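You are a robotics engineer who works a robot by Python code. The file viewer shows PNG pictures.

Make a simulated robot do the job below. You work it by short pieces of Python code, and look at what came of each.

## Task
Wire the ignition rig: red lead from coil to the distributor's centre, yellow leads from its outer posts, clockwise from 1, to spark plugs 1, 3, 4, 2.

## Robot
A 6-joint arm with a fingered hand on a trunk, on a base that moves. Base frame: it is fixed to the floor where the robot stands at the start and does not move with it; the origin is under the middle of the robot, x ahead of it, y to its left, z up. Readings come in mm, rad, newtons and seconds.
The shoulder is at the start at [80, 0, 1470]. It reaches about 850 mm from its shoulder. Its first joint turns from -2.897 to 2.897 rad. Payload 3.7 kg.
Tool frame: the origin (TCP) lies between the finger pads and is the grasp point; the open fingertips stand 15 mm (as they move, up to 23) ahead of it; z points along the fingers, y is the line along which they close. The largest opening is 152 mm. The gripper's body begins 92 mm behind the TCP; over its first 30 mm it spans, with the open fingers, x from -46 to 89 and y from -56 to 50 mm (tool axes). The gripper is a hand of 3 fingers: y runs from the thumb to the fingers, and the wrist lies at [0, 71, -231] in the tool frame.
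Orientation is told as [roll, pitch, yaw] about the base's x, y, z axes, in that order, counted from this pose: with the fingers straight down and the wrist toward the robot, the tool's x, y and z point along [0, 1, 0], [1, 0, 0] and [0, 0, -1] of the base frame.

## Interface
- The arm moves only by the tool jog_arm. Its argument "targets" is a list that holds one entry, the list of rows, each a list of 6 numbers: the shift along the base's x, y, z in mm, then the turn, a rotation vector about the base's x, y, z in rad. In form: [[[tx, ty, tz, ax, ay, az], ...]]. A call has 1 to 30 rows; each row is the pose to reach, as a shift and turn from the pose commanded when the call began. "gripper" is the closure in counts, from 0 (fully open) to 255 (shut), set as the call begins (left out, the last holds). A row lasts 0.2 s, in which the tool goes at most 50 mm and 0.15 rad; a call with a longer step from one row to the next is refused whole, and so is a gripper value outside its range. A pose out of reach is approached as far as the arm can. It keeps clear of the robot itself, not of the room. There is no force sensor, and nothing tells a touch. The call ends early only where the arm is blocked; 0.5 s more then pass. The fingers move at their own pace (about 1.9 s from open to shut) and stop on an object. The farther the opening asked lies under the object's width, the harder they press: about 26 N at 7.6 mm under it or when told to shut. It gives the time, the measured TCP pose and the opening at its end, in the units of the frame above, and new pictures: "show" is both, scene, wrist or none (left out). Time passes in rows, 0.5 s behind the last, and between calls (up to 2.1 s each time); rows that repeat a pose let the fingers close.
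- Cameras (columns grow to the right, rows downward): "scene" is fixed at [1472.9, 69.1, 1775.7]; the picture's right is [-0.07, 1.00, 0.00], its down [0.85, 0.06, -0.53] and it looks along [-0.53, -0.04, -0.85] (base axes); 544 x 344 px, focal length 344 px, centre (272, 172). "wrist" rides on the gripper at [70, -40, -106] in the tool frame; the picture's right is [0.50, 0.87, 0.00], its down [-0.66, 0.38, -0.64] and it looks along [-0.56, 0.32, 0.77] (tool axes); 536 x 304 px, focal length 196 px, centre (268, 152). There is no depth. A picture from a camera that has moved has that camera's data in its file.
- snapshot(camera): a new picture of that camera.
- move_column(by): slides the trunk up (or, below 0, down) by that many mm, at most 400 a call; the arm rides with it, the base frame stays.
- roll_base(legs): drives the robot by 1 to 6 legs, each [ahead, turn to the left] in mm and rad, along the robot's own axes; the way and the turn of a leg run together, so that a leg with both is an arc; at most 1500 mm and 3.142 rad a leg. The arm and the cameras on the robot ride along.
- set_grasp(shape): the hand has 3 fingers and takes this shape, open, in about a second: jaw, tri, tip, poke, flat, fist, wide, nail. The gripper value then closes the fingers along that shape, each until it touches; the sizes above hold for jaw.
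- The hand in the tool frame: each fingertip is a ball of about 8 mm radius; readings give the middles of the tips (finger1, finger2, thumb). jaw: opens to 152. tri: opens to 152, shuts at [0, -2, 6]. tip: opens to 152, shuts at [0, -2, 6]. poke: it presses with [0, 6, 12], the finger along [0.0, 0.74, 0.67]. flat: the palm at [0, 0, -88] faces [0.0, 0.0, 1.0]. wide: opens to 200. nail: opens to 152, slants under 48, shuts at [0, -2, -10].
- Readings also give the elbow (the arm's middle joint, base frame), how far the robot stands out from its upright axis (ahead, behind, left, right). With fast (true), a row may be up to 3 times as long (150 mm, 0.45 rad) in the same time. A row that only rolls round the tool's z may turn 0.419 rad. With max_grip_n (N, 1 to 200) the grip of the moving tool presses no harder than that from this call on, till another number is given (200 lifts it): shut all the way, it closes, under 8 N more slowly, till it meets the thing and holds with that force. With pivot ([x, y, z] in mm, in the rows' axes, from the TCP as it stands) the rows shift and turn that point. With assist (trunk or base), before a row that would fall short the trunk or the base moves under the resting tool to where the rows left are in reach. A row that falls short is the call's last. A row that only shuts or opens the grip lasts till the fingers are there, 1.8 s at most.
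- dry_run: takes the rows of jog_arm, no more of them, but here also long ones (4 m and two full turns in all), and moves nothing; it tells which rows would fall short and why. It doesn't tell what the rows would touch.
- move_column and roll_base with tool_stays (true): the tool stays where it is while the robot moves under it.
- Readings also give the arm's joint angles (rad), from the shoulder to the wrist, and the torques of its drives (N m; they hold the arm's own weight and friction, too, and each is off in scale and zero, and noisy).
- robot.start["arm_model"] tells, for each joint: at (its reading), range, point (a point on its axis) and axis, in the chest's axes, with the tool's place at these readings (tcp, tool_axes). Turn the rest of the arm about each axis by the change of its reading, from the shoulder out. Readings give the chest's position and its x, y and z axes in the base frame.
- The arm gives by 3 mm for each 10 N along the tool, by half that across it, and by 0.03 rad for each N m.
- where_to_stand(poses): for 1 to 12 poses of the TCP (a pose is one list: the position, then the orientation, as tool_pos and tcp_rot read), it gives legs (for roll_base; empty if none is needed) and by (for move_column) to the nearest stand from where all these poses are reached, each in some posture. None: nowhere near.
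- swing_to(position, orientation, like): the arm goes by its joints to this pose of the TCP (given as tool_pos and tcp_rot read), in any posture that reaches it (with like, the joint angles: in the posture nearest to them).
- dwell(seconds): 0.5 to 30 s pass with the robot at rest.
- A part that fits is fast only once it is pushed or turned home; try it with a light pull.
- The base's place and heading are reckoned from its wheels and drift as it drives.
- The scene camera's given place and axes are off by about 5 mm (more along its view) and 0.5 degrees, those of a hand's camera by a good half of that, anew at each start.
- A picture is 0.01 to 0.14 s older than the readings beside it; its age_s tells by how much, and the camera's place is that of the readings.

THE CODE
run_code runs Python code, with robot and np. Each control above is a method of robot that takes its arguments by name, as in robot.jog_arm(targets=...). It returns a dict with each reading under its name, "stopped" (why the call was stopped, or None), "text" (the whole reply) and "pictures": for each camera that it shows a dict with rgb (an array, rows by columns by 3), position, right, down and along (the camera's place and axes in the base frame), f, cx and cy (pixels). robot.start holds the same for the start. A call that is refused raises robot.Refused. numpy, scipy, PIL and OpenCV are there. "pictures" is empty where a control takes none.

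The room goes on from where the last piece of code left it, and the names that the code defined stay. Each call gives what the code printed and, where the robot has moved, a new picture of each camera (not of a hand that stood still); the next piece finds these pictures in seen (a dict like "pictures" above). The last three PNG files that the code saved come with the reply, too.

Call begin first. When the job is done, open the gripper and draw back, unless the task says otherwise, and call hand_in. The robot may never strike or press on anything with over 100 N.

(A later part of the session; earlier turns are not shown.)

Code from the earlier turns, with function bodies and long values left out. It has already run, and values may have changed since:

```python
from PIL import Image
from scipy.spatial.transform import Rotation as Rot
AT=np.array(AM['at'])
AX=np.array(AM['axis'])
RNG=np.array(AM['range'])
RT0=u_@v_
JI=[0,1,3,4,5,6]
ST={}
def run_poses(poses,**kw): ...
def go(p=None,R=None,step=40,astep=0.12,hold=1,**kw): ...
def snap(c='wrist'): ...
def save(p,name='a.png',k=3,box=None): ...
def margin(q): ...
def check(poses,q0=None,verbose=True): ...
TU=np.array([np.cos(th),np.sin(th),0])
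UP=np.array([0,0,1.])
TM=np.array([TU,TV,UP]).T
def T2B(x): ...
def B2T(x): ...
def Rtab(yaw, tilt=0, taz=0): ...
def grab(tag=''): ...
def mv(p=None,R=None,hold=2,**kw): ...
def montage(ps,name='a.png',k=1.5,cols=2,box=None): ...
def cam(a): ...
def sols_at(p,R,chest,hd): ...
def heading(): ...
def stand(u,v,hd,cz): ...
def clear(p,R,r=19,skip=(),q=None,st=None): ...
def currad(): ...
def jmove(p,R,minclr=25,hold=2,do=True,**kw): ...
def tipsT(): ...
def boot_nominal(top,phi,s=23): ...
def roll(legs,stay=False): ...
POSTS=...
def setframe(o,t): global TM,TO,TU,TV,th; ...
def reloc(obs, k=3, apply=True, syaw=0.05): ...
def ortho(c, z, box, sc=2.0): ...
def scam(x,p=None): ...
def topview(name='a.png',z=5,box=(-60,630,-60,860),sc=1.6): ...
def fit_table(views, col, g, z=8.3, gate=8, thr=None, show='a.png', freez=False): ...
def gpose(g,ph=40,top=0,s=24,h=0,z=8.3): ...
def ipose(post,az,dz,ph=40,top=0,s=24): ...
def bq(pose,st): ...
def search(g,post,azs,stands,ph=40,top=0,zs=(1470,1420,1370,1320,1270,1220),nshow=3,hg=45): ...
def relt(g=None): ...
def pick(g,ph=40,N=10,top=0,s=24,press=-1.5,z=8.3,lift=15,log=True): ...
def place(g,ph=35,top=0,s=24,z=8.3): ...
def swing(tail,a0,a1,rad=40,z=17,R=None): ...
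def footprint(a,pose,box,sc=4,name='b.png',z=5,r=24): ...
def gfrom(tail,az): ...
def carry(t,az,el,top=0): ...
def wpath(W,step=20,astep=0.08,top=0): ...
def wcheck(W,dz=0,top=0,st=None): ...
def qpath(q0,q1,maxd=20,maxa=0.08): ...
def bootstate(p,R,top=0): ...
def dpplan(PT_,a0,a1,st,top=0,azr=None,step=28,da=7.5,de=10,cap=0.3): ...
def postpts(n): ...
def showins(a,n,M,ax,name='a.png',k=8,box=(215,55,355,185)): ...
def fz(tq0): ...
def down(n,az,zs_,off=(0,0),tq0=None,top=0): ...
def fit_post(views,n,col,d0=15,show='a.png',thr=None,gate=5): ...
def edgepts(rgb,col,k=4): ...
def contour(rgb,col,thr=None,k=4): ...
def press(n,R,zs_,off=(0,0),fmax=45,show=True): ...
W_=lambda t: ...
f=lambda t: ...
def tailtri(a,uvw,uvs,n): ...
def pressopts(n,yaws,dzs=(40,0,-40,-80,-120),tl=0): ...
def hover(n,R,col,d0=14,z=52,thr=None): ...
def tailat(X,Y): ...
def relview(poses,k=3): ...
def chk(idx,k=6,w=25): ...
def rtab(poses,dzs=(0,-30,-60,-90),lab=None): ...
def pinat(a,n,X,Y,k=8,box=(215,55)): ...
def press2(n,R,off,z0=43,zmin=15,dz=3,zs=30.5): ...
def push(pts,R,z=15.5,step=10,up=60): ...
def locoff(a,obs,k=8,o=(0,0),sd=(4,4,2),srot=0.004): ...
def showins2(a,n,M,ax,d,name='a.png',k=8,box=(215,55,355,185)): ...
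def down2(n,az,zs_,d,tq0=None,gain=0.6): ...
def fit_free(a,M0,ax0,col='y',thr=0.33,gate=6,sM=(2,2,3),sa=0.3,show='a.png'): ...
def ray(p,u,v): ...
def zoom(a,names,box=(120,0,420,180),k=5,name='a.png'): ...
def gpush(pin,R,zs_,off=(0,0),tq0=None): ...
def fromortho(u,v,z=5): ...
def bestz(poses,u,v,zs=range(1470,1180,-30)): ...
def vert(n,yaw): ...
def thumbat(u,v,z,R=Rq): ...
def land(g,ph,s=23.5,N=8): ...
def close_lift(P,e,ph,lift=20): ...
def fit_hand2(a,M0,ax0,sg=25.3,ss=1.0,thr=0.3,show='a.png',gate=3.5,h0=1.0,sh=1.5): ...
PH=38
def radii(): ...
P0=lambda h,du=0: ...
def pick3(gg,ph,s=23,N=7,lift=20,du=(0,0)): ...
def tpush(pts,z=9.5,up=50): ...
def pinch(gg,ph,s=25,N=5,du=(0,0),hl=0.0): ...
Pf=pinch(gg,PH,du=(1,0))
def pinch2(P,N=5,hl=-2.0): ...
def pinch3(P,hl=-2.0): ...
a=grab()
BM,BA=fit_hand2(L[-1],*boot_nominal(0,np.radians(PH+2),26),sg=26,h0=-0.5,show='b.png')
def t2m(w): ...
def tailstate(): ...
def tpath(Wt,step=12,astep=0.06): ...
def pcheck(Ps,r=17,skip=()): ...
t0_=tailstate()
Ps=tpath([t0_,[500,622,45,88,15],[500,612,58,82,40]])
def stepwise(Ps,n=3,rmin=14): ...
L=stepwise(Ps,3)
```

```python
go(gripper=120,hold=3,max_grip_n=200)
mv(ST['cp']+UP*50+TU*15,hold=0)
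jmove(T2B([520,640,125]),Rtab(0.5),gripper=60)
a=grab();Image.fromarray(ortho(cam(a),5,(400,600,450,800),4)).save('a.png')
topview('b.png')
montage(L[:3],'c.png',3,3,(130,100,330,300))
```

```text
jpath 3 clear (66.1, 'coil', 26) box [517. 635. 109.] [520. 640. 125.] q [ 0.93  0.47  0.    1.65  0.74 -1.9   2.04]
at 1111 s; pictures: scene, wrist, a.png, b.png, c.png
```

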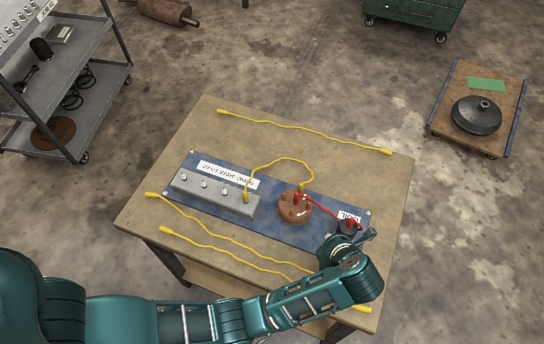

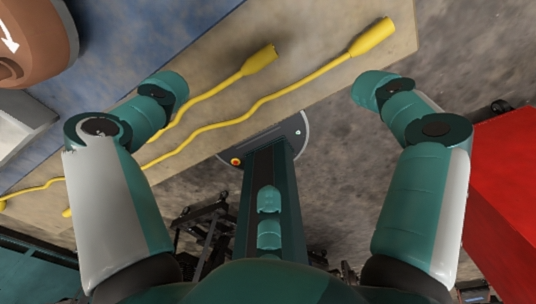

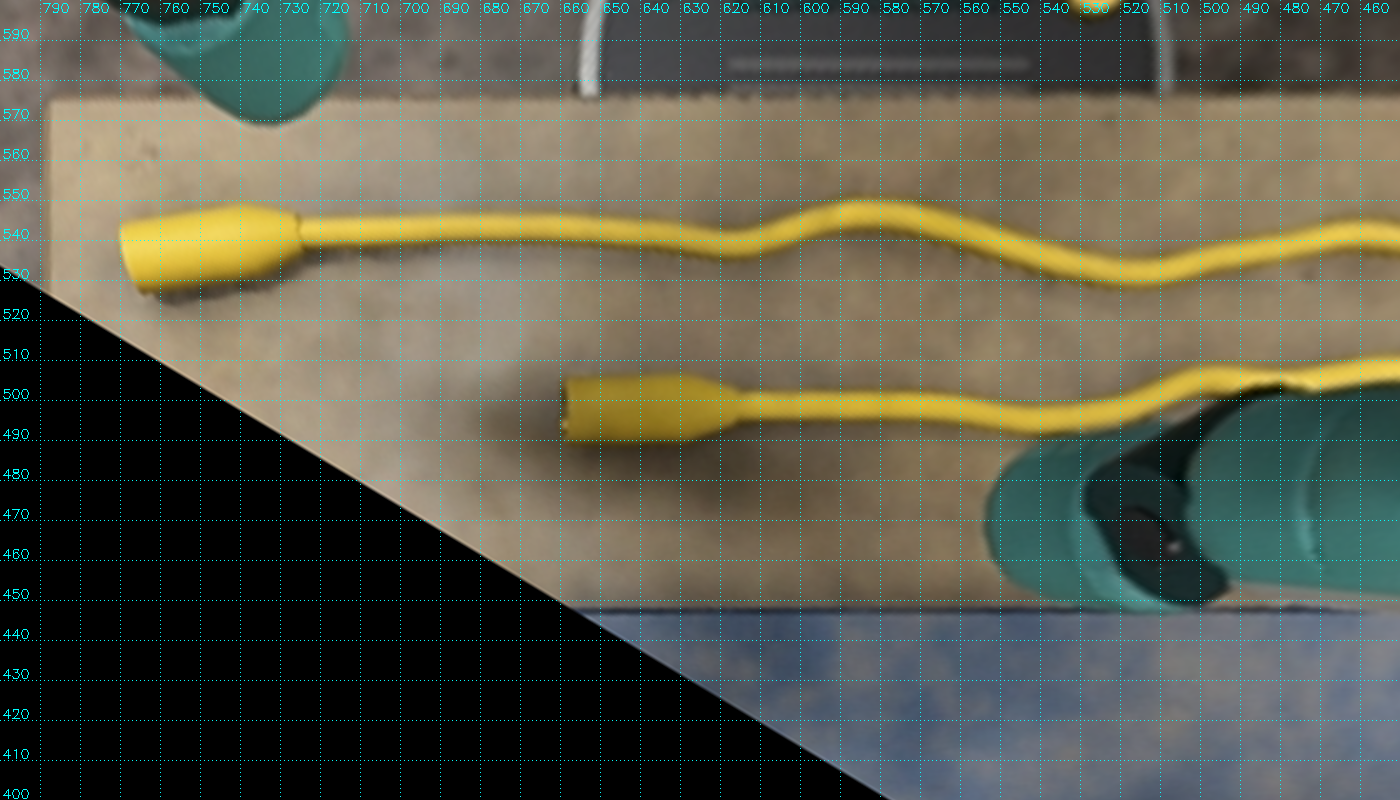

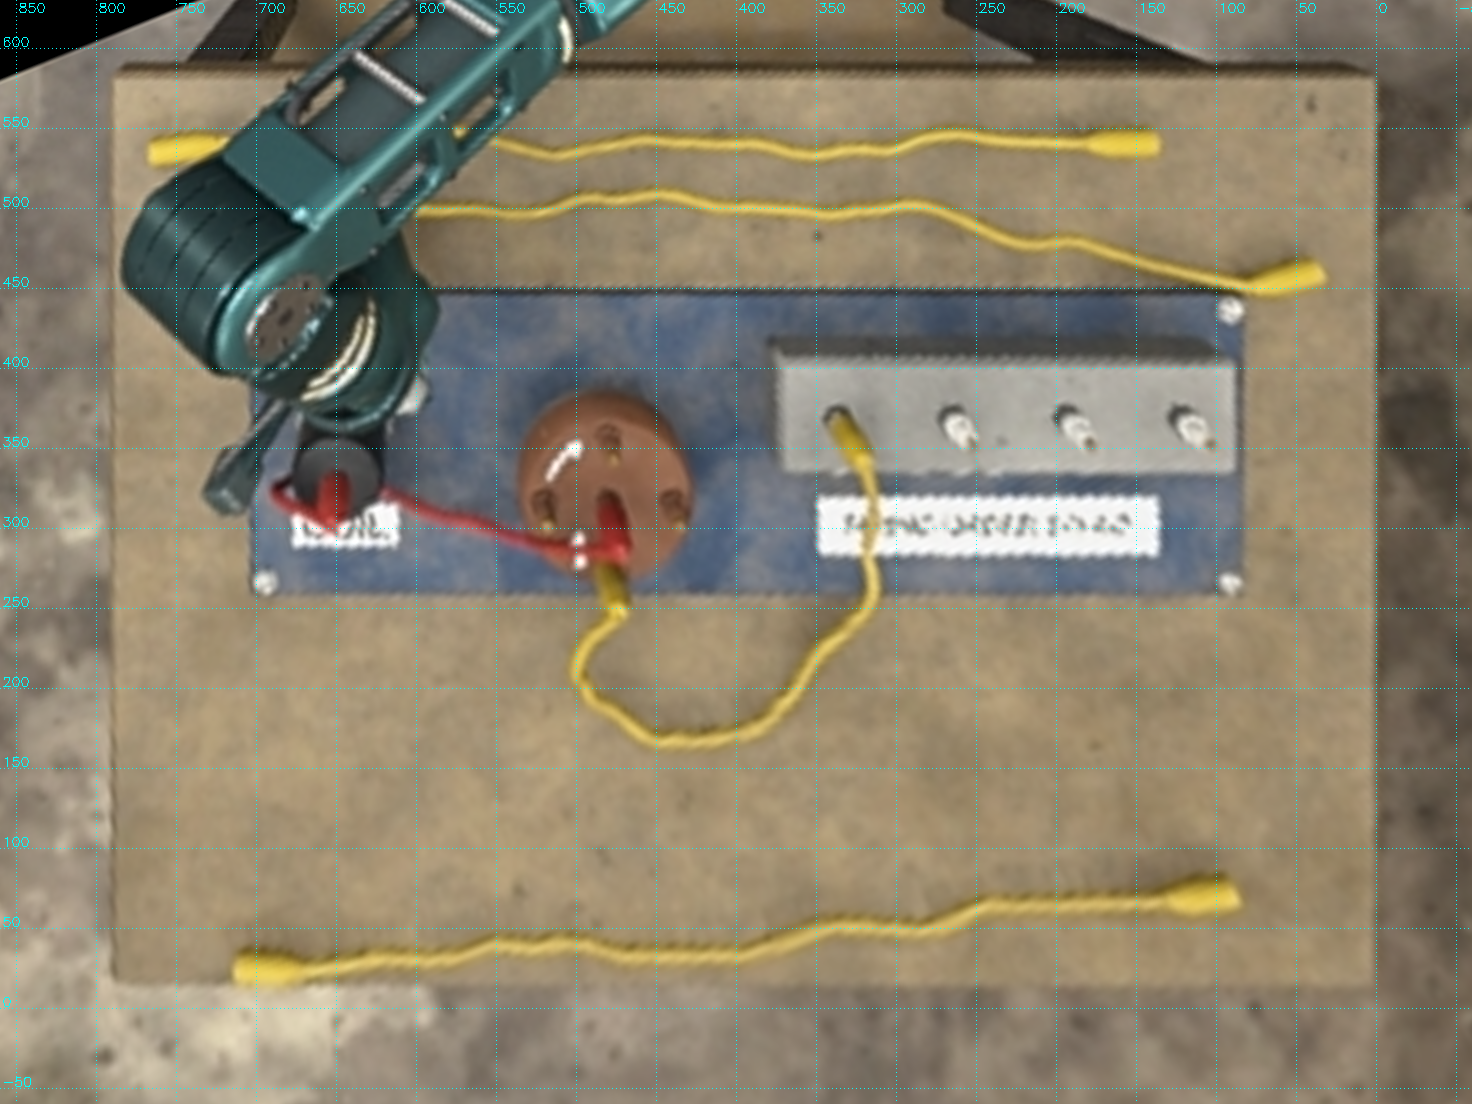

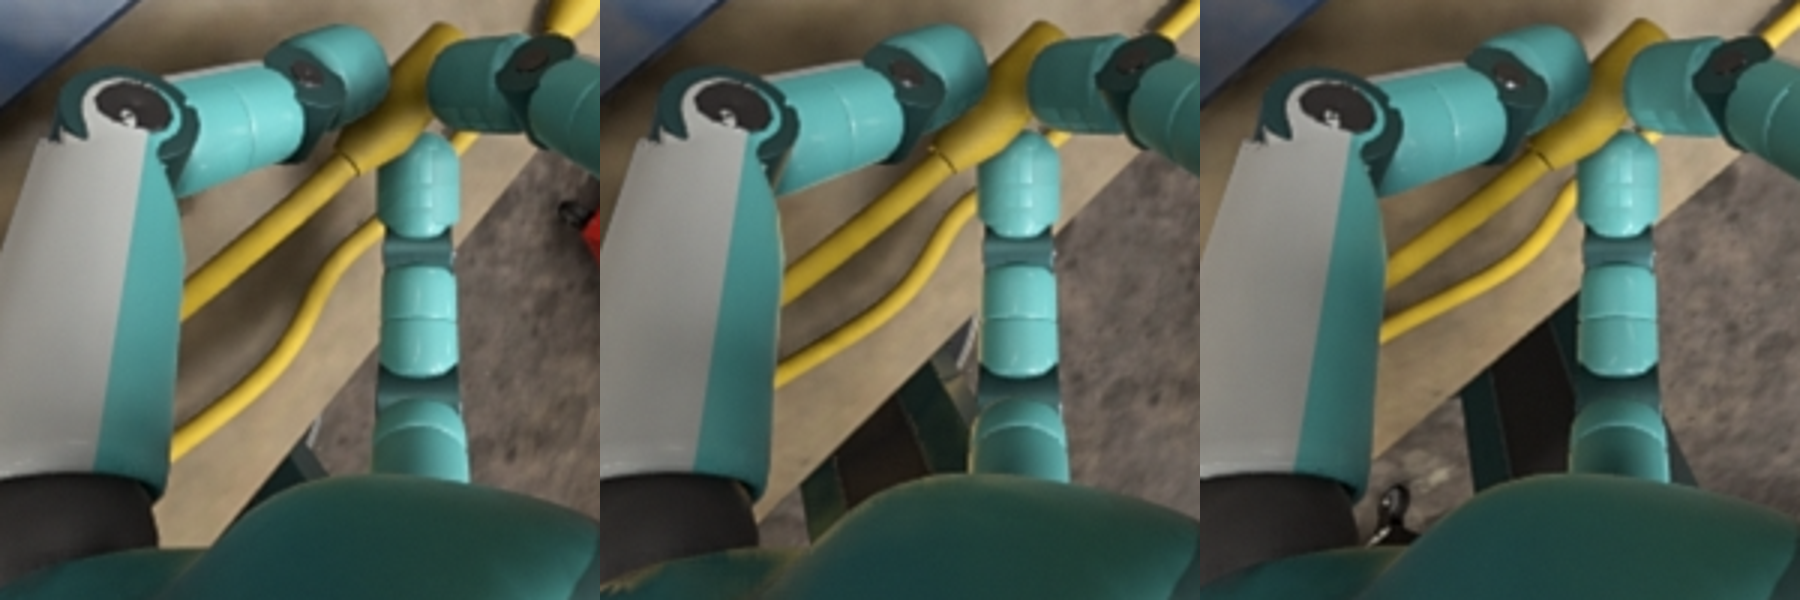

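```python
for az in (70,60,50):
    gt=gfrom((498,616),az);print(az,clear(*gpose(gt,38),24,skip=('table',)),clear(*gpose(gt,38,h=24),34,skip=('table','plate')))
Rq=Rtab(0.0)
jmove(thumbat(476,652,80),Rq,gripper=90,hold=4)
tp=np.array(ST['r']['fingertips']);print(clear(thumbat(476,652,9.5),Rq,57,skip=('table',)))
tpush([(476,652),(490,652),(502,654)],up=80)
mv(T2B([520,640,125]),Rtab(0.5),step=25,hold=2,gripper=60)
a=grab();Image.fromarray(ortho(cam(a),5,(400,600,450,800),4)).save('a.png')
```

```text
70 (1.2, 'plate', 28) (33.7, 'CO', 38)
60 (1.6, 'plate', 28) (22.1, 'CO', 38)
50 (2.3, 'plate', 29) (14.7, 'CO', 38)
jpath 5 clear (54.8, 'coil', 25) box [522. 642.  86.] [533. 652. 117.] q [ 0.94  0.35  0.    1.7   0.55 -1.59  2.34]
(15.0, 'plate', 24)
down [476.  653.8   8.7]
end [501.9 655.5   9.7]
at 1122 s; pictures: scene, wrist, a.png
```

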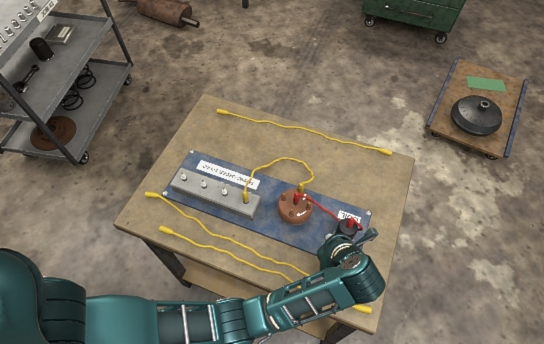

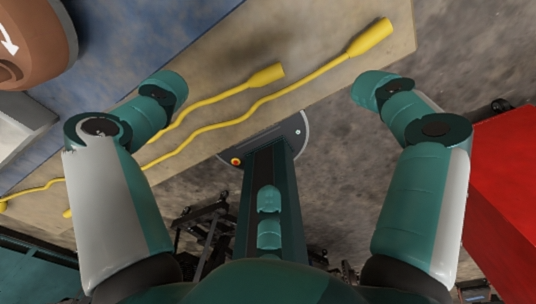

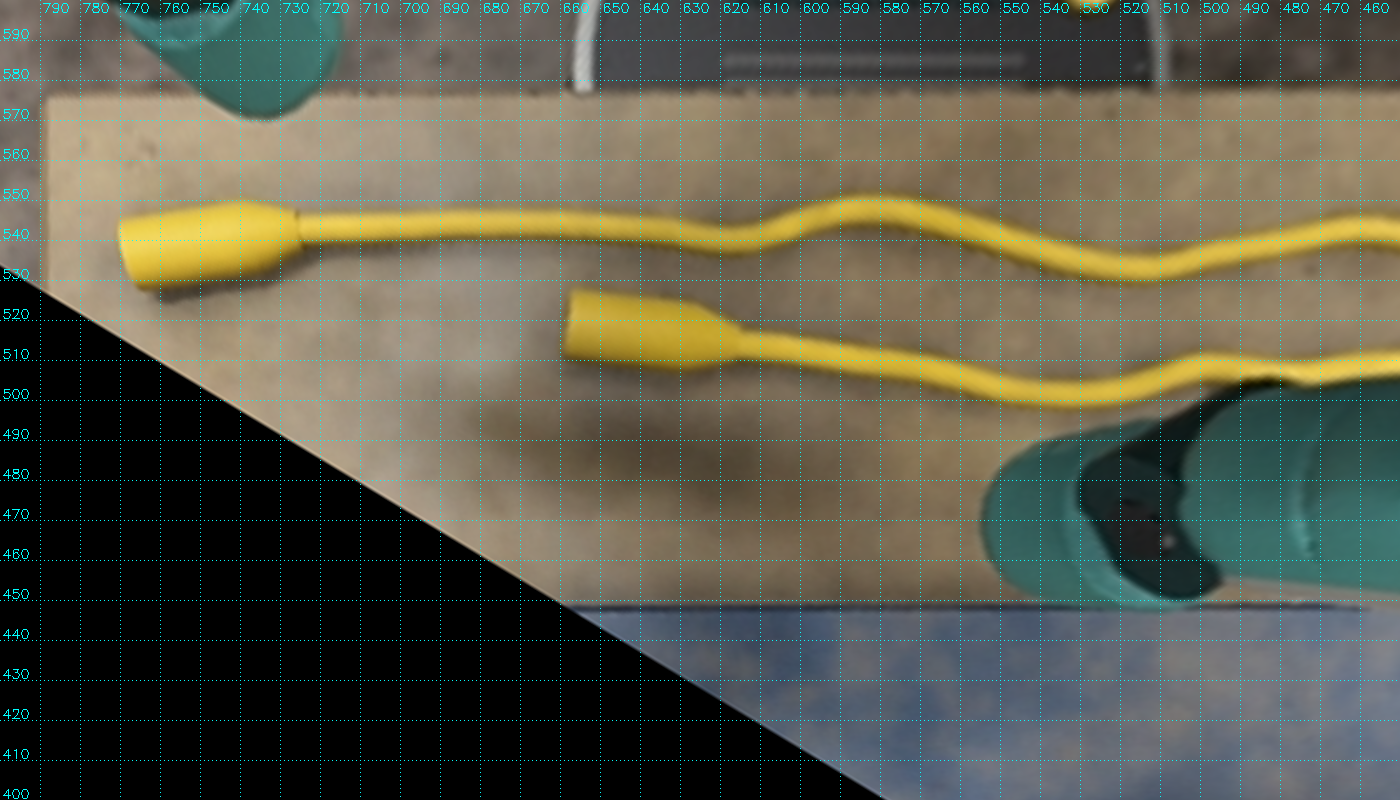

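```python
print(RNG,JI)
YB,ZB=-4.7,5.5
def xpose(M,bdir,zdir,sg=-1,sc=21):
    # boot across the fingers: mouth at M (table frame), pointing along bdir; tool z along zdir
    b=TM@np.array(bdir,float);b/=np.linalg.norm(b);z=TM@np.array(zdir,float);z-=b*(z@b);z/=np.linalg.norm(z);x=sg*b;R=np.array([x,np.cross(z,x),z]).T
    return T2B(M)-R@np.array([sg*sc,YB,ZB]),R
def hz(az):return np.array([np.cos(np.radians(az)),np.sin(np.radians(az)),0])
def allsol(P,cz):
    so=[q for q in sols_at(*P,np.r_[ST['chest'][:2],cz],heading()) if abs(q[0])<2.0]
    return so
for post in ('DL','DF','P3'):
  for sg in (-1,1):
    for az in (-30,0,20,40,60):
        P=xpose(np.array(POSTS[post])+[0,0,-10],(0,0,-1),-hz(az),sg);o=[]
        for cz in (1450,1350,1250,1150,1050):
            so=allsol(P,cz);o.append(' '.join('%.2f(w%.1f r%.1f)'%(margin(q),q[5],q[6]) for q in so) or '-')
        print(post,sg,az,clear(*P,19,skip=(post,))[:2],' | '.join(o))
```

```text
[[-2.86  2.86]
 [-1.15  2.16]
 [ 0.    0.  ]
 [ 0.03  2.57]
 [-2.86  2.86]
 [-2.01  0.96]
 [-3.    3.  ]] [0, 1, 3, 4, 5, 6]
DL -1 -30 (-14.4, 'DC') 0.06(w0.9 r2.3) 0.70(w-0.9 r-0.8) | 0.06(w0.7 r2.9) 1.10(w-0.7 r-0.2) | 0.22(w0.7 r-2.8) 0.70(w-0.7 r0.4) | 0.04(w0.9 r-2.3) 0.40(w-0.9 r0.9) | 0.20(w-1.2 r1.2)
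DL -1 0 (-1.3, 'DC') - | 0.48(w-1.5 r-0.2) | 0.48(w-1.5 r0.2) | 0.47(w-1.5 r0.6) | 0.46(w-1.5 r0.9)
DL -1 20 (3.3, 'DF') - | - | 0.08(w-1.9 r0.0) | 0.11(w-1.9 r0.4) | 0.17(w-1.8 r0.7)
DL -1 40 (6.0, 'cap') - | - | - | - | -
DL -1 60 (-26.9, 'coil') - | - | - | - | -
DL 1 -30 (-15.9, 'cap') 0.47(w-1.3 r0.8) | 0.82(w-1.2 r0.2) | 0.81(w-1.2 r-0.3) | 0.53(w-1.3 r-0.7) | 0.34(w-1.4 r-1.0)
DL 1 0 (-15.6, 'cap') 0.32(w0.6 r-1.9) 0.14(w-0.6 r1.2) | 0.34(w0.3 r-2.7) 0.83(w-0.3 r0.5) | 0.51(w0.4 r2.3) 0.68(w-0.4 r-0.8) | 0.12(w0.7 r1.9) 0.38(w-0.7 r-1.3) | 0.18(w-1.1 r-1.4)
DL 1 20 (-8.7, 'cap') 0.18(w0.8 r-1.2) 0.25(w-0.8 r2.0) | 0.57(w0.4 r-0.4) 0.25(w-0.4 r2.8) | 0.53(w0.4 r0.6) 0.47(w-0.4 r-2.5) | 0.26(w0.7 r1.1) 0.51(w-0.7 r-2.0) | 0.32(w-1.0 r-1.8)
DL 1 40 (-3.4, 'cap') - | 0.09(w0.9 r-0.3) 0.18(w-0.9 r2.8) | 0.10(w0.9 r0.2) 0.09(w-0.9 r-2.9) | 0.52(w-1.0 r-2.5) | 0.62(w-1.1 r-2.1)
DL 1 60 (-39.4, 'coil') - | - | - | 0.23(w-1.2 r-2.8) | 0.55(w-1.3 r-2.5)
DF -1 -30 (5.1, 'cap') 0.13(w0.8 r2.3) 0.68(w-0.8 r-0.8) | 0.07(w0.7 r2.9) 0.95(w-0.7 r-0.2) | 0.26(w0.7 r-2.7) 0.55(w-0.7 r0.4) | 0.07(w0.9 r-2.2) 0.24(w-0.9 r0.9) | 0.03(w-1.2 r1.3)
DF -1 0 (2.2, 'cap') 0.47(w-1.5 r-0.7) | 0.47(w-1.5 r-0.1) | 0.47(w-1.5 r0.2) | 0.47(w-1.5 r0.6) | 0.33(w-1.6 r1.0)
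DF -1 20 (0.9, 'cap') - | 0.09(w-1.9 r-0.3) | 0.08(w-1.9 r0.2) | 0.12(w-1.9 r0.5) | 0.19(w-1.8 r0.9)
DF -1 40 (-2.5, 'cap') - | - | - | - | -
DF -1 60 (-5.5, 'cap') - | - | - | - | -
DF 1 -30 (-0.0, 'cap') 0.65(w-1.4 r0.6) | 0.70(w-1.3 r0.1) | 0.69(w-1.3 r-0.3) | 0.40(w-1.4 r-0.7) | 0.21(w-1.4 r-1.1)
DF 1 0 (2.2, 'cap') 0.32(w0.6 r-2.0) 0.29(w-0.6 r1.1) | 0.24(w0.3 r-2.8) 0.93(w-0.3 r0.4) | 0.54(w0.4 r2.5) 0.54(w-0.4 r-0.7) | 0.22(w0.7 r2.0) 0.23(w-0.7 r-1.2) | 0.01(w-1.2 r-1.4)
DF 1 20 (4.3, 'cap') 0.29(w0.7 r-1.1) 0.31(w-0.7 r2.0) | 0.59(w0.4 r-0.4) 0.21(w-0.4 r2.8) | 0.53(w0.4 r0.7) 0.52(w-0.4 r-2.5) | 0.23(w0.7 r1.1) 0.34(w-0.7 r-2.0) | 0.13(w-1.1 r-1.8)
DF 1 40 (5.7, 'cap') - | 0.09(w0.9 r-0.2) 0.08(w-0.9 r2.9) | 0.08(w0.9 r0.3) 0.16(w-0.9 r-2.8) | 0.59(w-1.0 r-2.4) | 0.40(w-1.2 r-2.1)
DF 1 60 (5.9, 'cap') - | 0.23(w-1.3 r2.8) | - | 0.35(w-1.3 r-2.6) | 0.67(w-1.3 r-2.3)
P3 -1 -30 (1.9, 'block') 0.07(w0.9 r1.1) 0.40(w-0.9 r-2.0) | 0.41(w0.5 r0.4) 0.29(w-0.5 r-2.7) | 0.43(w0.5 r-0.3) 0.20(w-0.5 r2.8) | 0.22(w0.7 r-0.9) 0.42(w-0.7 r2.2) | 0.19(w-1.1 r1.9)
P3 -1 0 (-2.0, 'block') 0.14(w0.8 r2.1) 0.44(w-0.8 r-1.0) | 0.29(w0.5 r2.7) 0.92(w-0.5 r-0.4) | 0.18(w0.5 r-2.8) 0.60(w-0.5 r0.3) | 0.22(w0.7 r-2.2) 0.27(w-0.7 r0.9) | 0.02(w-1.1 r1.3)
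P3 -1 20 (-9.5, 'block') 0.65(w-1.3 r-0.8) | 0.82(w-1.2 r-0.2) | 0.70(w-1.2 r0.2) | 0.38(w-1.2 r0.6) | 0.15(w-1.4 r1.0)
P3 -1 40 (-10.9, 'block') - | 0.33(w-1.7 r-0.3) | 0.33(w-1.7 r0.1) | 0.34(w-1.7 r0.5) | 0.37(w-1.6 r0.9)
P3 -1 60 (-12.7, 'cap') - | 0.03(w-2.0 r-0.6) | - | - | 0.08(w-1.9 r0.8)
P3 1 -30 (-10.9, 'block') - | 0.03(w-2.0 r0.5) | - | 0.01(w-2.0 r-0.4) | 0.10(w-1.9 r-0.8)
P3 1 0 (-2.0, 'block') 0.29(w-1.5 r0.9) 0.11(w-1.5 r1.0) | 0.58(w-1.4 r0.2) | 0.58(w-1.4 r-0.2) | 0.48(w-1.4 r-0.6) | 0.26(w-1.5 r-1.0)
P3 1 20 (1.7, 'block') 0.77(w-1.0 r0.8) | 0.10(w0.9 r-2.9) 1.00(w-0.9 r0.3) | 0.08(w0.8 r2.9) 0.63(w-0.8 r-0.2) | 0.30(w-1.0 r-0.7) | 0.06(w-1.2 r-1.1)
P3 1 40 (-3.8, 'plate') 0.27(w0.7 r-1.7) | 0.72(w0.2 r-2.0) 0.17(w-0.2 r1.1) | 0.30(w0.2 r2.1) 0.61(w-0.2 r-1.0) | 0.28(w-0.6 r-1.4) | 0.04(w-1.0 r-1.5)
P3 1 60 (-25.7, 'block') 0.05(w0.9 r-1.1) 0.42(w-0.9 r2.0) | 0.39(w0.6 r-0.4) 0.28(w-0.6 r2.7) | 0.40(w0.6 r0.3) 0.19(w-0.6 r-2.8) | 0.21(w0.7 r0.9) 0.43(w-0.7 r-2.3) | 0.21(w-1.1 r-1.9)
at 1122 s; pictures: none, as the robot has not moved
```

```python
import inspect
names=[k for k,v in globals().items() if inspect.isfunction(v)]
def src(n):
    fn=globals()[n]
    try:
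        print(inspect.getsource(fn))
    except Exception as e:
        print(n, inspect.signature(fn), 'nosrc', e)
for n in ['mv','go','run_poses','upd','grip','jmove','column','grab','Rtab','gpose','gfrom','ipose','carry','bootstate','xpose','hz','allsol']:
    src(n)
```

```text
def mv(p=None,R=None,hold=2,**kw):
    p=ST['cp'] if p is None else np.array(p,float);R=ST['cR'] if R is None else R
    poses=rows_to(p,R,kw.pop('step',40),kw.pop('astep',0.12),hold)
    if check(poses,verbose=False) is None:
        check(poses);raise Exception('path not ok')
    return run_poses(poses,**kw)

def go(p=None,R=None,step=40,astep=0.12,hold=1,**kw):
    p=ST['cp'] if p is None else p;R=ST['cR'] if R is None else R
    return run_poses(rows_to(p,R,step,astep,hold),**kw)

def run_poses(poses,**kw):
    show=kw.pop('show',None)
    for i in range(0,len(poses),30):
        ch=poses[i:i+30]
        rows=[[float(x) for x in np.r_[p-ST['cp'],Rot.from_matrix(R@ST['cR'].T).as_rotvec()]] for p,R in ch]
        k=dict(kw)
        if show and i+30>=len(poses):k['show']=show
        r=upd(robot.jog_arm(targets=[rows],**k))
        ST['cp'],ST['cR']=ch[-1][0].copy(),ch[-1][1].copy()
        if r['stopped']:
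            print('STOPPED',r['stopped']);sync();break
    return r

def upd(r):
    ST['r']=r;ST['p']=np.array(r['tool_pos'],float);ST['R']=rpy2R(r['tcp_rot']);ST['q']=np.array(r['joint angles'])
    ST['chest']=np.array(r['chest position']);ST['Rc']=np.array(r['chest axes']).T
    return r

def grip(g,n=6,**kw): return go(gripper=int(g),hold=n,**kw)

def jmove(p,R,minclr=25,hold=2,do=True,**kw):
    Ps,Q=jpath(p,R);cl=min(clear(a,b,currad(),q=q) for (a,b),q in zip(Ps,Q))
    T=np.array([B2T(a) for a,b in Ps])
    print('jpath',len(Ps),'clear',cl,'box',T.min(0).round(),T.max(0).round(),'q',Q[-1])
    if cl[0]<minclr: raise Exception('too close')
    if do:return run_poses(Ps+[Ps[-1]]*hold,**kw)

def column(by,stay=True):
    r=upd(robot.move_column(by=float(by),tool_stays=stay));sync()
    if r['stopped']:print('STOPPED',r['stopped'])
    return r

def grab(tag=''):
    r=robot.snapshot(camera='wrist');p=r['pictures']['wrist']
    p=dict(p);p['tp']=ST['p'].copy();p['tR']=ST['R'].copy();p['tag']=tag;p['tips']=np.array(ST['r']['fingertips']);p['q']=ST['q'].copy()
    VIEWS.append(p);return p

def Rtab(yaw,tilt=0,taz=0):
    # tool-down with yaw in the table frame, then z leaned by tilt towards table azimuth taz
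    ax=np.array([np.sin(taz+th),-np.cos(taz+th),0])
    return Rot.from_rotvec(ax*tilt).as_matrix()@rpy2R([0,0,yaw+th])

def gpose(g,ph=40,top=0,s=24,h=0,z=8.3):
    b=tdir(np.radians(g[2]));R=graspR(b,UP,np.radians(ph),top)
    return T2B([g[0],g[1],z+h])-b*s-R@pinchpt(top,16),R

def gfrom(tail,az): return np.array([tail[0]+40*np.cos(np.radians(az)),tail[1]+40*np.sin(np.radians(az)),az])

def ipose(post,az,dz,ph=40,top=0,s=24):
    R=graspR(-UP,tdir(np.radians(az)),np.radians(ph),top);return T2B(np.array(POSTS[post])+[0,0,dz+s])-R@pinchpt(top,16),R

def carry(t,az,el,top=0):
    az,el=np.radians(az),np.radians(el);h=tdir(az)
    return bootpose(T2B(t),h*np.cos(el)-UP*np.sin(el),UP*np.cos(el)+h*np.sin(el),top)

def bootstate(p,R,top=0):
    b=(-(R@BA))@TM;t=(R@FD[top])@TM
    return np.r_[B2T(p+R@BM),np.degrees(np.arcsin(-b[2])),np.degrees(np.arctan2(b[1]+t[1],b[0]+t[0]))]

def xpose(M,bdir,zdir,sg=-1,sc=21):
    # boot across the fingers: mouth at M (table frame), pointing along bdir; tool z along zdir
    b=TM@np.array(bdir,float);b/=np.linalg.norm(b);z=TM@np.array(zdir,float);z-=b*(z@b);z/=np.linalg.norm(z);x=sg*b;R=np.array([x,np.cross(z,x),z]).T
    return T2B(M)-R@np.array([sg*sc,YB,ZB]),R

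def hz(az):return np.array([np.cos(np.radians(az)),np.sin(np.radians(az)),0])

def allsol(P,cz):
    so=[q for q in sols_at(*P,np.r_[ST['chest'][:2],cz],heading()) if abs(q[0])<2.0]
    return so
at 1122 s; pictures: none, as the robot has not moved
```

```python
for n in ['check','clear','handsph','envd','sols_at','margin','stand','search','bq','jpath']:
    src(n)
topview('a.png')
save(snap('wrist'),'b.png',2.5)
save(snap('scene'),'c.png',2.5)
```

```text
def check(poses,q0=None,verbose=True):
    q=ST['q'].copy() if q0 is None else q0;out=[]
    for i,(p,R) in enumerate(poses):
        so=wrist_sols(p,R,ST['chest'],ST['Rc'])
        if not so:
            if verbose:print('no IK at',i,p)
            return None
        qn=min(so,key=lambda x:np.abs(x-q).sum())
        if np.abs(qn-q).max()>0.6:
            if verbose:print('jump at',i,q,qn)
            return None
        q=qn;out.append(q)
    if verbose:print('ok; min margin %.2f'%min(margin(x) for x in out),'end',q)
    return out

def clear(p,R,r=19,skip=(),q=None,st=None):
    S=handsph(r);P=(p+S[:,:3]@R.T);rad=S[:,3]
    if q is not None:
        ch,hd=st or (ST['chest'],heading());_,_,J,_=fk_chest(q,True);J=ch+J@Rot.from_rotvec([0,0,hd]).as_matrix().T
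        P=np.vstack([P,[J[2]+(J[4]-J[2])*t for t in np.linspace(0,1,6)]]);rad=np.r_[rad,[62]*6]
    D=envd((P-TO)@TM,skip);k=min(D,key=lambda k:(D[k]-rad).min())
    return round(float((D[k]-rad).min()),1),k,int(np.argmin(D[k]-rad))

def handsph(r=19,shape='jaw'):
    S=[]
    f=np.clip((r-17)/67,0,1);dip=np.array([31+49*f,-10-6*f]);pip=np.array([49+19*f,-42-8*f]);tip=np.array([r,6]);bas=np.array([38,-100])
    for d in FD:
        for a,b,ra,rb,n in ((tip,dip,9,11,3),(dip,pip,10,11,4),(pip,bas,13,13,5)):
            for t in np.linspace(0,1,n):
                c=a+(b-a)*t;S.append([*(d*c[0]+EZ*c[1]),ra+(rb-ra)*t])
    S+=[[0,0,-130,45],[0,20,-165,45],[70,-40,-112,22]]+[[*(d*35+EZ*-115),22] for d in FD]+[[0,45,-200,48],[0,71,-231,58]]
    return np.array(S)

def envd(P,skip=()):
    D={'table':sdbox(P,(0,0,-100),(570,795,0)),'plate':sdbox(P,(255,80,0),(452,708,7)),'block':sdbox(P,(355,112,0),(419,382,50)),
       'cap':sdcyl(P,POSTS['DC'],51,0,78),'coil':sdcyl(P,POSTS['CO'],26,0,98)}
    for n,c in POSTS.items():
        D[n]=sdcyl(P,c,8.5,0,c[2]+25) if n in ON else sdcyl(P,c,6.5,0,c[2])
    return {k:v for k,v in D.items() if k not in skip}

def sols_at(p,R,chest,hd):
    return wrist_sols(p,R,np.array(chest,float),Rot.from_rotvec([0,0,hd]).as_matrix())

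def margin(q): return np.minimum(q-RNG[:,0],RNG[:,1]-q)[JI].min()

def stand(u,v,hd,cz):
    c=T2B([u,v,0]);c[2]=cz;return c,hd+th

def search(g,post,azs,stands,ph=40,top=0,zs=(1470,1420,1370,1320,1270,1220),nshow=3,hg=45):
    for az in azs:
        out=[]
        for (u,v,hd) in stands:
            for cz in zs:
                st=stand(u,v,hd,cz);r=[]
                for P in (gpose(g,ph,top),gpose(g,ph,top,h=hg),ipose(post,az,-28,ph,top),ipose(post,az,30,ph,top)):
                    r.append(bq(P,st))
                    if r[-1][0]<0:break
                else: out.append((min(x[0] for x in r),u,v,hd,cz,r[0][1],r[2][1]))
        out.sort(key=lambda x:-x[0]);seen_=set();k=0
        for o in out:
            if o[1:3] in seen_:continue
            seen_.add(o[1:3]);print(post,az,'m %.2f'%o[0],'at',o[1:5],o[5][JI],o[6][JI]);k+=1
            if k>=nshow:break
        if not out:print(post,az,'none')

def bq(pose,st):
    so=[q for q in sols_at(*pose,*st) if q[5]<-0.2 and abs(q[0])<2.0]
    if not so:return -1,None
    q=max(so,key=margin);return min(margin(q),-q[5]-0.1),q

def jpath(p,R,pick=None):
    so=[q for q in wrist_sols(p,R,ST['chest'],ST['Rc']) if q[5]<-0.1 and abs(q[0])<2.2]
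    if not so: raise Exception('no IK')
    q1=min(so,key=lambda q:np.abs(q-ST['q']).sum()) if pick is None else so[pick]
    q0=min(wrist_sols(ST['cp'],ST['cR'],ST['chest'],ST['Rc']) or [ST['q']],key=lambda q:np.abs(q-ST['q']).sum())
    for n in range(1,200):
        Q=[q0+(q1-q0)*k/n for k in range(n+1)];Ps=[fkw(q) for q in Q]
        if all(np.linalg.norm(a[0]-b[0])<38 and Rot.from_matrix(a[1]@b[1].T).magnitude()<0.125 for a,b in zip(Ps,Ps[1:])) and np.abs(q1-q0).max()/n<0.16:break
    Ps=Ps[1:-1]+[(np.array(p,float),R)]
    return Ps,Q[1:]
at 1122 s; pictures: a.png, b.png, c.png
```

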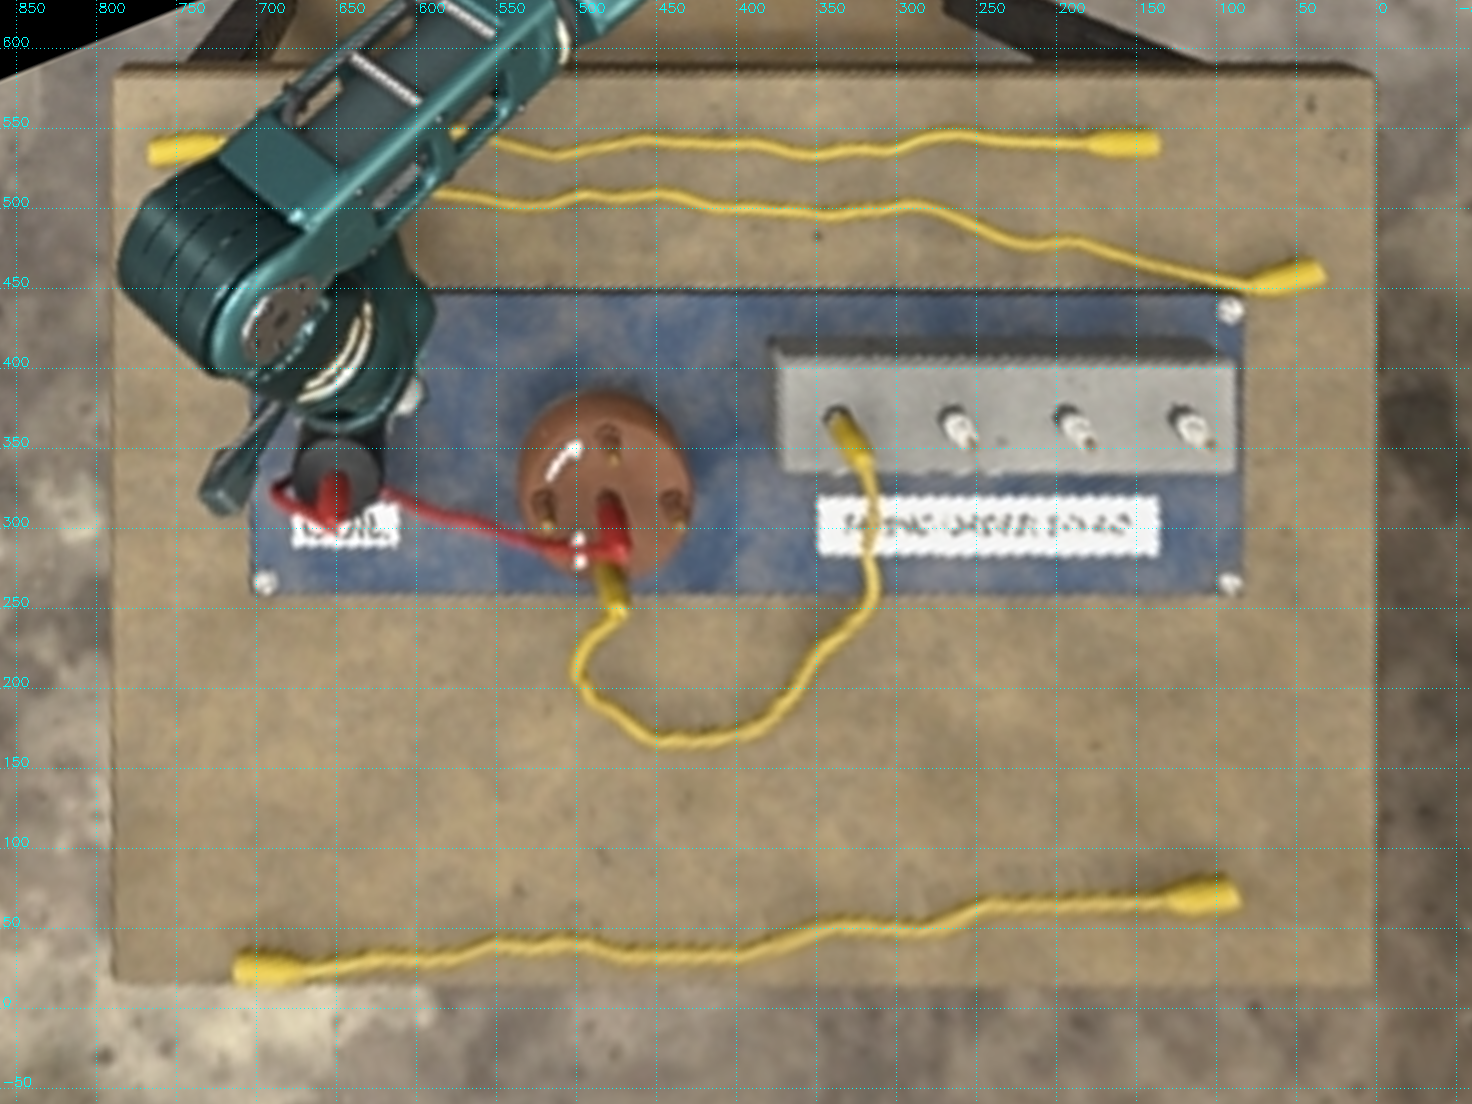

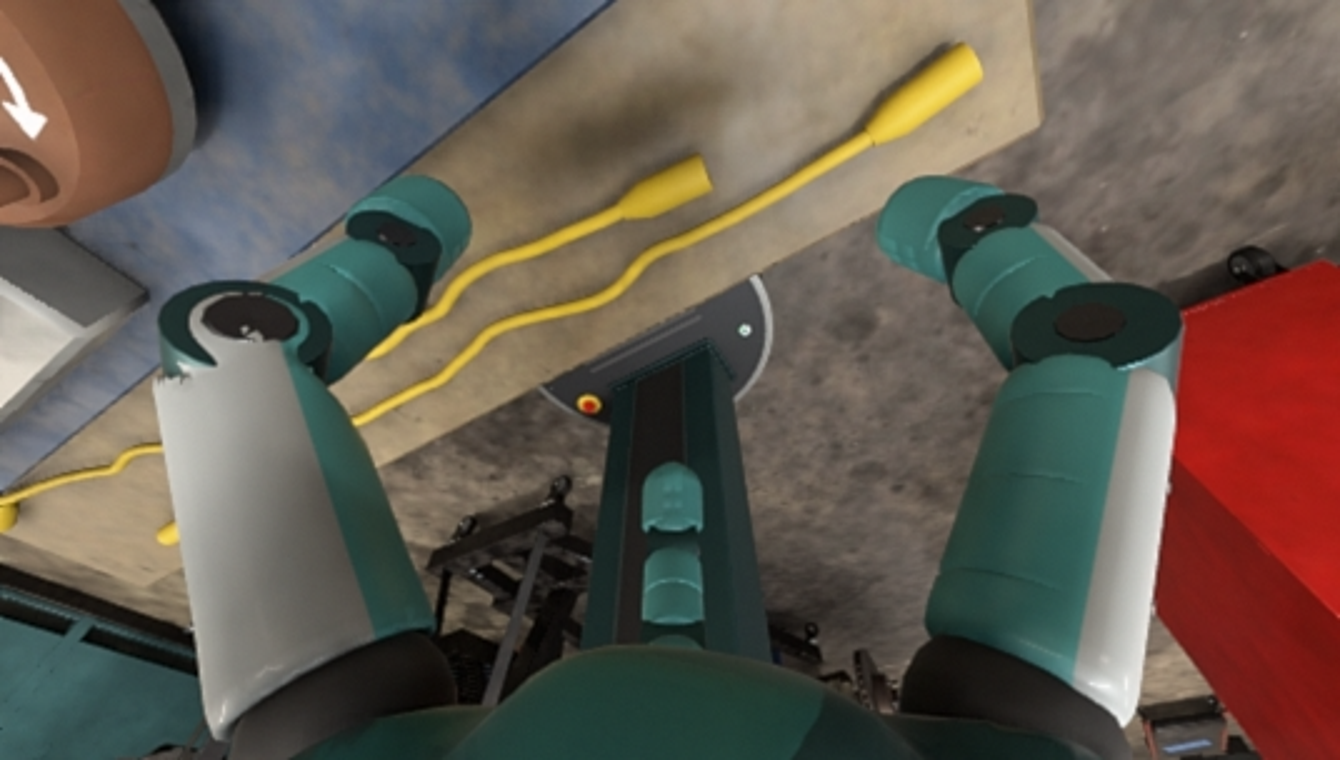

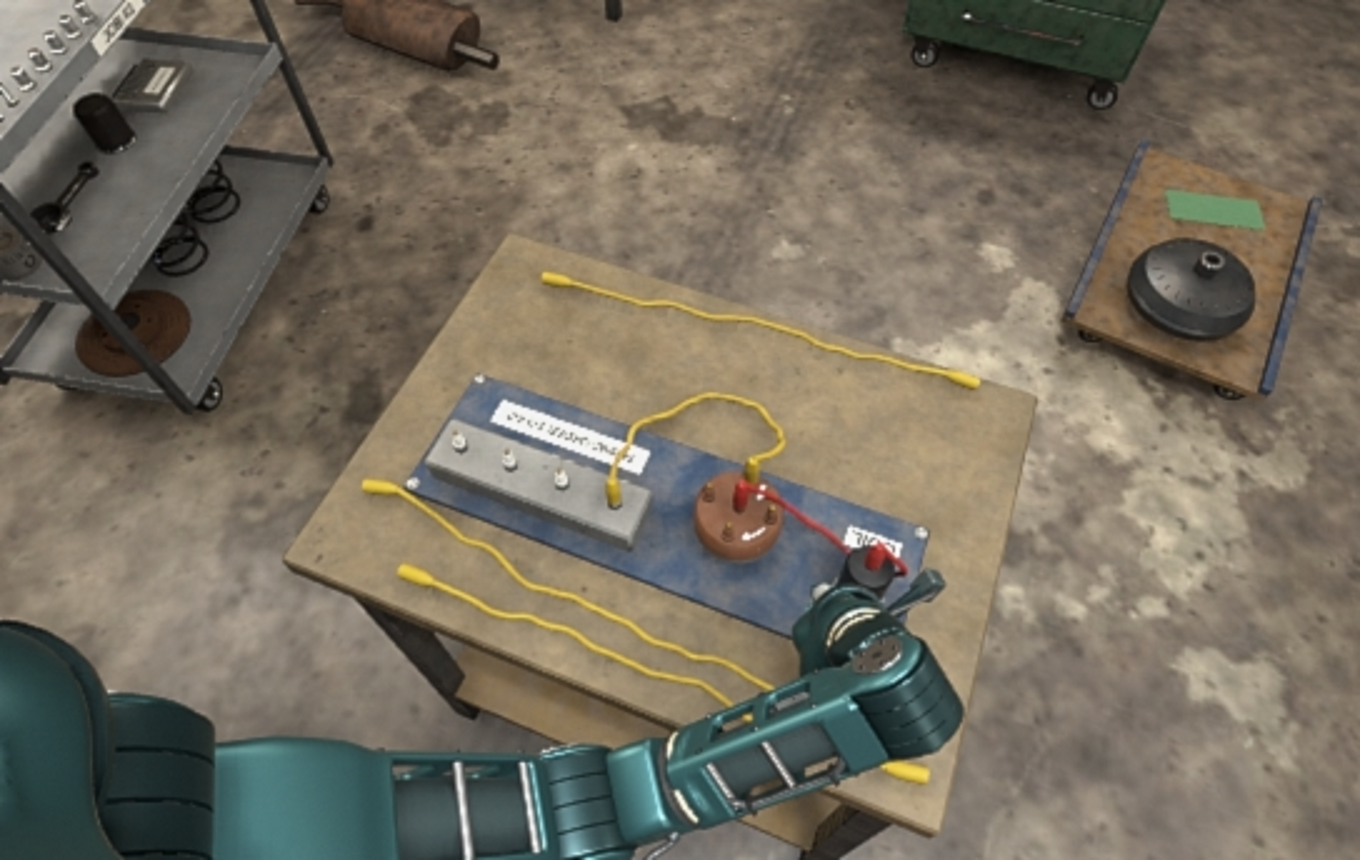

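```python
def xc(t,az,el,roll_=0,sg=-1,sc=21):
    h=hz(az);e=np.radians(el);U=np.array([0,0,1.])
    b=h*np.cos(e)-U*np.sin(e);z=-(U*np.cos(e)+h*np.sin(e))
    z=Rot.from_rotvec(b*np.radians(roll_)).apply(z)
    return xpose(np.array(t,float),b,z,sg,sc)
def chain(Ps,st):
    best=None
    for q in sols_at(*Ps[0],*st):
        if abs(q[0])>2.0:continue
        Q=[q]
        for P in Ps[1:]:
            so=sols_at(*P,*st)
            if not so:break
            qn=min(so,key=lambda x:np.abs(x-Q[-1]).sum())
            if np.abs(qn-Q[-1]).max()>0.7:break
            Q.append(qn)
        else:
            m=min(min(margin(x),abs(x[5])-0.1) for x in Q)
            if best is None or m>best[0]:best=(m,Q)
    return best
print(RNG[JI])
def xlin(W,step=25,da=8,**kw):
    W=np.array(W,float);out=[W[0]]
    for a_,b_ in zip(W,W[1:]):
        n=int(np.ceil(max(np.linalg.norm(b_[:3]-a_[:3])/step,np.linalg.norm(b_[3:]-a_[3:])/da,1)))
        out+=[a_+(b_-a_)*k/n for k in range(1,n+1)]
    return [xc(w[:3],*w[3:],**kw) for w in out]
DLp=np.array(POSTS['DL'])
for az in (15,30,45):
    print('az',az,[clear(*xc(DLp+[0,0,d],az,90),22,skip=('DL',))[:3] for d in (20,0,-10,-21)])
import time;t0=time.time()
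for az in (20,35):
    W=[[497,657,8.3,85,0],[490,640,80,80,10],[420,570,170,az+15,60],[*(DLp+[0,0,40]),az,90],[*(DLp+[0,0,-21]),az,90]]
    Ps=xlin(W);out=[]
    for v in (330,430,530,630,730,830):
        for cz in (1100,1200,1300,1400,1470):
            r=chain(Ps,stand(917,v,np.pi,cz))
            if r:out.append((round(r[0],2),v,cz,r[1][0][JI].round(2),r[1][-1][JI].round(2)))
    out.sort(key=lambda x:-x[0])
    print(az);[print(o) for o in out[:8]]
print(time.time()-t0)
```

```text
[[-2.86  2.86]
 [-1.15  2.16]
 [ 0.03  2.57]
 [-2.86  2.86]
 [-2.01  0.96]
 [-3.    3.  ]]
az 15 [(3.9, 'DC', 25), (2.7, 'DC', 25), (1.2, 'DF', 28), (-6.7, 'DF', 28)]
az 30 [(6.9, 'DC', 24), (5.8, 'DC', 24), (5.5, 'cap', 14), (-2.3, 'cap', 13)]
az 45 [(9.7, 'coil', 22), (4.0, 'coil', 40), (4.0, 'coil', 40), (-3.0, 'cap', 13)]
20
35
0.0316159725189209
at 1122 s; pictures: none, as the robot has not moved
```

```python
def show(P,st):
    so=[q for q in sols_at(*P,*st) if abs(q[0])<2.0]
    return [(round(margin(q),2),q[JI].round(2).tolist()) for q in so]
for v in (330,530,730):
    st=stand(917,v,np.pi,1300)
    print('v',v)
    for w in ([497,657,8.3,85,0],[470,620,120,70,30],[420,570,170,50,60],[*(DLp+[0,0,20]),30,90]):
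        print('  ',w[3:],show(xc(w[:3],*w[3:]),st))
```

```text
v 330
   [85, 0] []
   [70, 30] []
   [50, 60] []
   [30, 90] []
v 530
   [85, 0] []
   [70, 30] []
   [50, 60] []
   [30, 90] [(np.float64(0.27), [0.52, 0.19, 1.5, 1.59, -1.74, 0.13])]
v 730
   [85, 0] []
   [70, 30] []
   [50, 60] [(np.float64(0.05), [0.11, 0.29, 1.99, 1.37, -1.95, 1.0])]
   [30, 90] [(np.float64(0.84), [-0.06, 0.06, 1.68, 1.5, -1.16, 0.18])]
at 1122 s; pictures: none, as the robot has not moved
```

```python
def bm(P,st):
    so=[q for q in sols_at(*P,*st) if abs(q[0])<2.0]
    if not so:return -1,None
    q=max(so,key=margin);return min(margin(q),abs(q[5])-0.1),q
for sg in (-1,1):
    P=xc([497,657,8.3],85,0,sg=sg);out=[]
    for (u,v,hd) in [(u,v,np.pi) for u in (890,917,960,1030) for v in range(330,1100,70)]+[(u,v,-np.pi/2) for u in range(200,900,70) for v in (1110,1160)]:
        for cz in (1250,1350,1420,1478):
            m,q=bm(P,stand(u,v,hd,cz))
            if m>0:out.append((round(m,2),u,v,round(hd,1),cz,q[JI].round(2).tolist()))
    out.sort(key=lambda x:-x[0]);print('sg',sg,len(out));[print(o) for o in out[:14]]
print(AX[6],RT0,AT)
```

```text
sg -1 68
(np.float64(0.91), 200, 1110, -1.6, 1420, [-0.52, 0.49, 0.96, 0.64, -1.09, 1.97])
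(np.float64(0.83), 340, 1110, -1.6, 1478, [-0.2, 0.36, 0.94, 0.73, -1.18, 1.61])
(np.float64(0.78), 270, 1160, -1.6, 1420, [-0.33, 0.56, 0.82, 0.7, -1.16, 1.77])
(np.float64(0.76), 270, 1110, -1.6, 1420, [-0.37, 0.37, 1.15, 0.66, -1.24, 1.9])
(np.float64(0.75), 200, 1160, -1.6, 1350, [-0.47, 0.62, 0.98, 0.61, -1.25, 2.03])
(np.float64(0.75), 270, 1110, -1.6, 1478, [-0.37, 0.45, 0.78, 0.74, -1.02, 1.69])
(np.float64(0.7), 340, 1160, -1.6, 1420, [-0.18, 0.48, 0.96, 0.7, -1.3, 1.7])
(np.float64(0.7), 410, 1110, -1.6, 1478, [-0.03, 0.33, 0.99, 0.72, -1.3, 1.49])
(np.float64(0.68), 200, 1110, -1.6, 1350, [-0.52, 0.46, 1.28, 0.58, -1.33, 2.15])
(np.float64(0.63), 340, 1110, -1.6, 1420, [-0.2, 0.3, 1.26, 0.68, -1.38, 1.79])
(np.float64(0.61), 270, 1160, -1.6, 1350, [-0.33, 0.51, 1.18, 0.64, -1.4, 1.97])
(np.float64(0.6), 480, 1110, -1.6, 1478, [0.15, 0.35, 0.96, 0.71, -1.41, 1.35])
(np.float64(0.59), 410, 1160, -1.6, 1420, [-0.02, 0.45, 1.01, 0.7, -1.42, 1.59])
(np.float64(0.54), 270, 1110, -1.6, 1350, [-0.37, 0.36, 1.44, 0.62, -1.46, 2.06])
sg 1 190
(np.float64(0.91), 890, 890, 3.1, 1478, [-0.83, 0.21, 1.17, -0.65, -1.01, -1.98])
(np.float64(0.86), 917, 960, 3.1, 1420, [-0.89, 0.4, 1.1, -0.63, -1.15, -2.0])
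(np.float64(0.86), 960, 960, 3.1, 1420, [-0.82, 0.52, 0.9, -0.63, -1.04, -2.01])
(np.float64(0.85), 917, 890, 3.1, 1478, [-0.77, 0.27, 1.07, -0.64, -0.95, -2.01])
(np.float64(0.84), 890, 820, 3.1, 1478, [-0.67, 0.05, 1.37, -0.57, -0.96, -2.16])
(np.float64(0.83), 917, 890, 3.1, 1420, [-0.77, 0.22, 1.37, -0.56, -1.16, -2.17])
(np.float64(0.81), 890, 330, 3.1, 1478, [0.9, 0.31, 1.01, 0.63, -0.91, 2.04])
(np.float64(0.81), 890, 960, 3.1, 1478, [-0.94, 0.42, 0.84, -0.72, -0.99, -1.79])
(np.float64(0.81), 1030, 960, 3.1, 1350, [-0.72, 0.68, 0.87, -0.55, -1.09, -2.19])
(np.float64(0.8), 890, 330, 3.1, 1420, [0.9, 0.26, 1.32, 0.54, -1.12, 2.21])
(np.float64(0.8), 890, 890, 3.1, 1420, [-0.83, 0.17, 1.45, -0.58, -1.21, -2.13])
(np.float64(0.8), 890, 960, 3.1, 1420, [-0.94, 0.34, 1.19, -0.63, -1.21, -1.98])
(np.float64(0.8), 917, 820, 3.1, 1478, [-0.62, 0.12, 1.29, -0.55, -0.92, -2.2])
(np.float64(0.8), 960, 1030, 3.1, 1350, [-0.91, 0.7, 0.84, -0.62, -1.19, -2.01])
[-0.64  0.   -0.77] [[ 0.  1.  0.]
 [ 1. -0. -0.]
 [-0.  0. -1.]] [ 0.    0.13  0.    1.16  0.   -1.99  0.  ]
at 1122 s; pictures: none, as the robot has not moved
```

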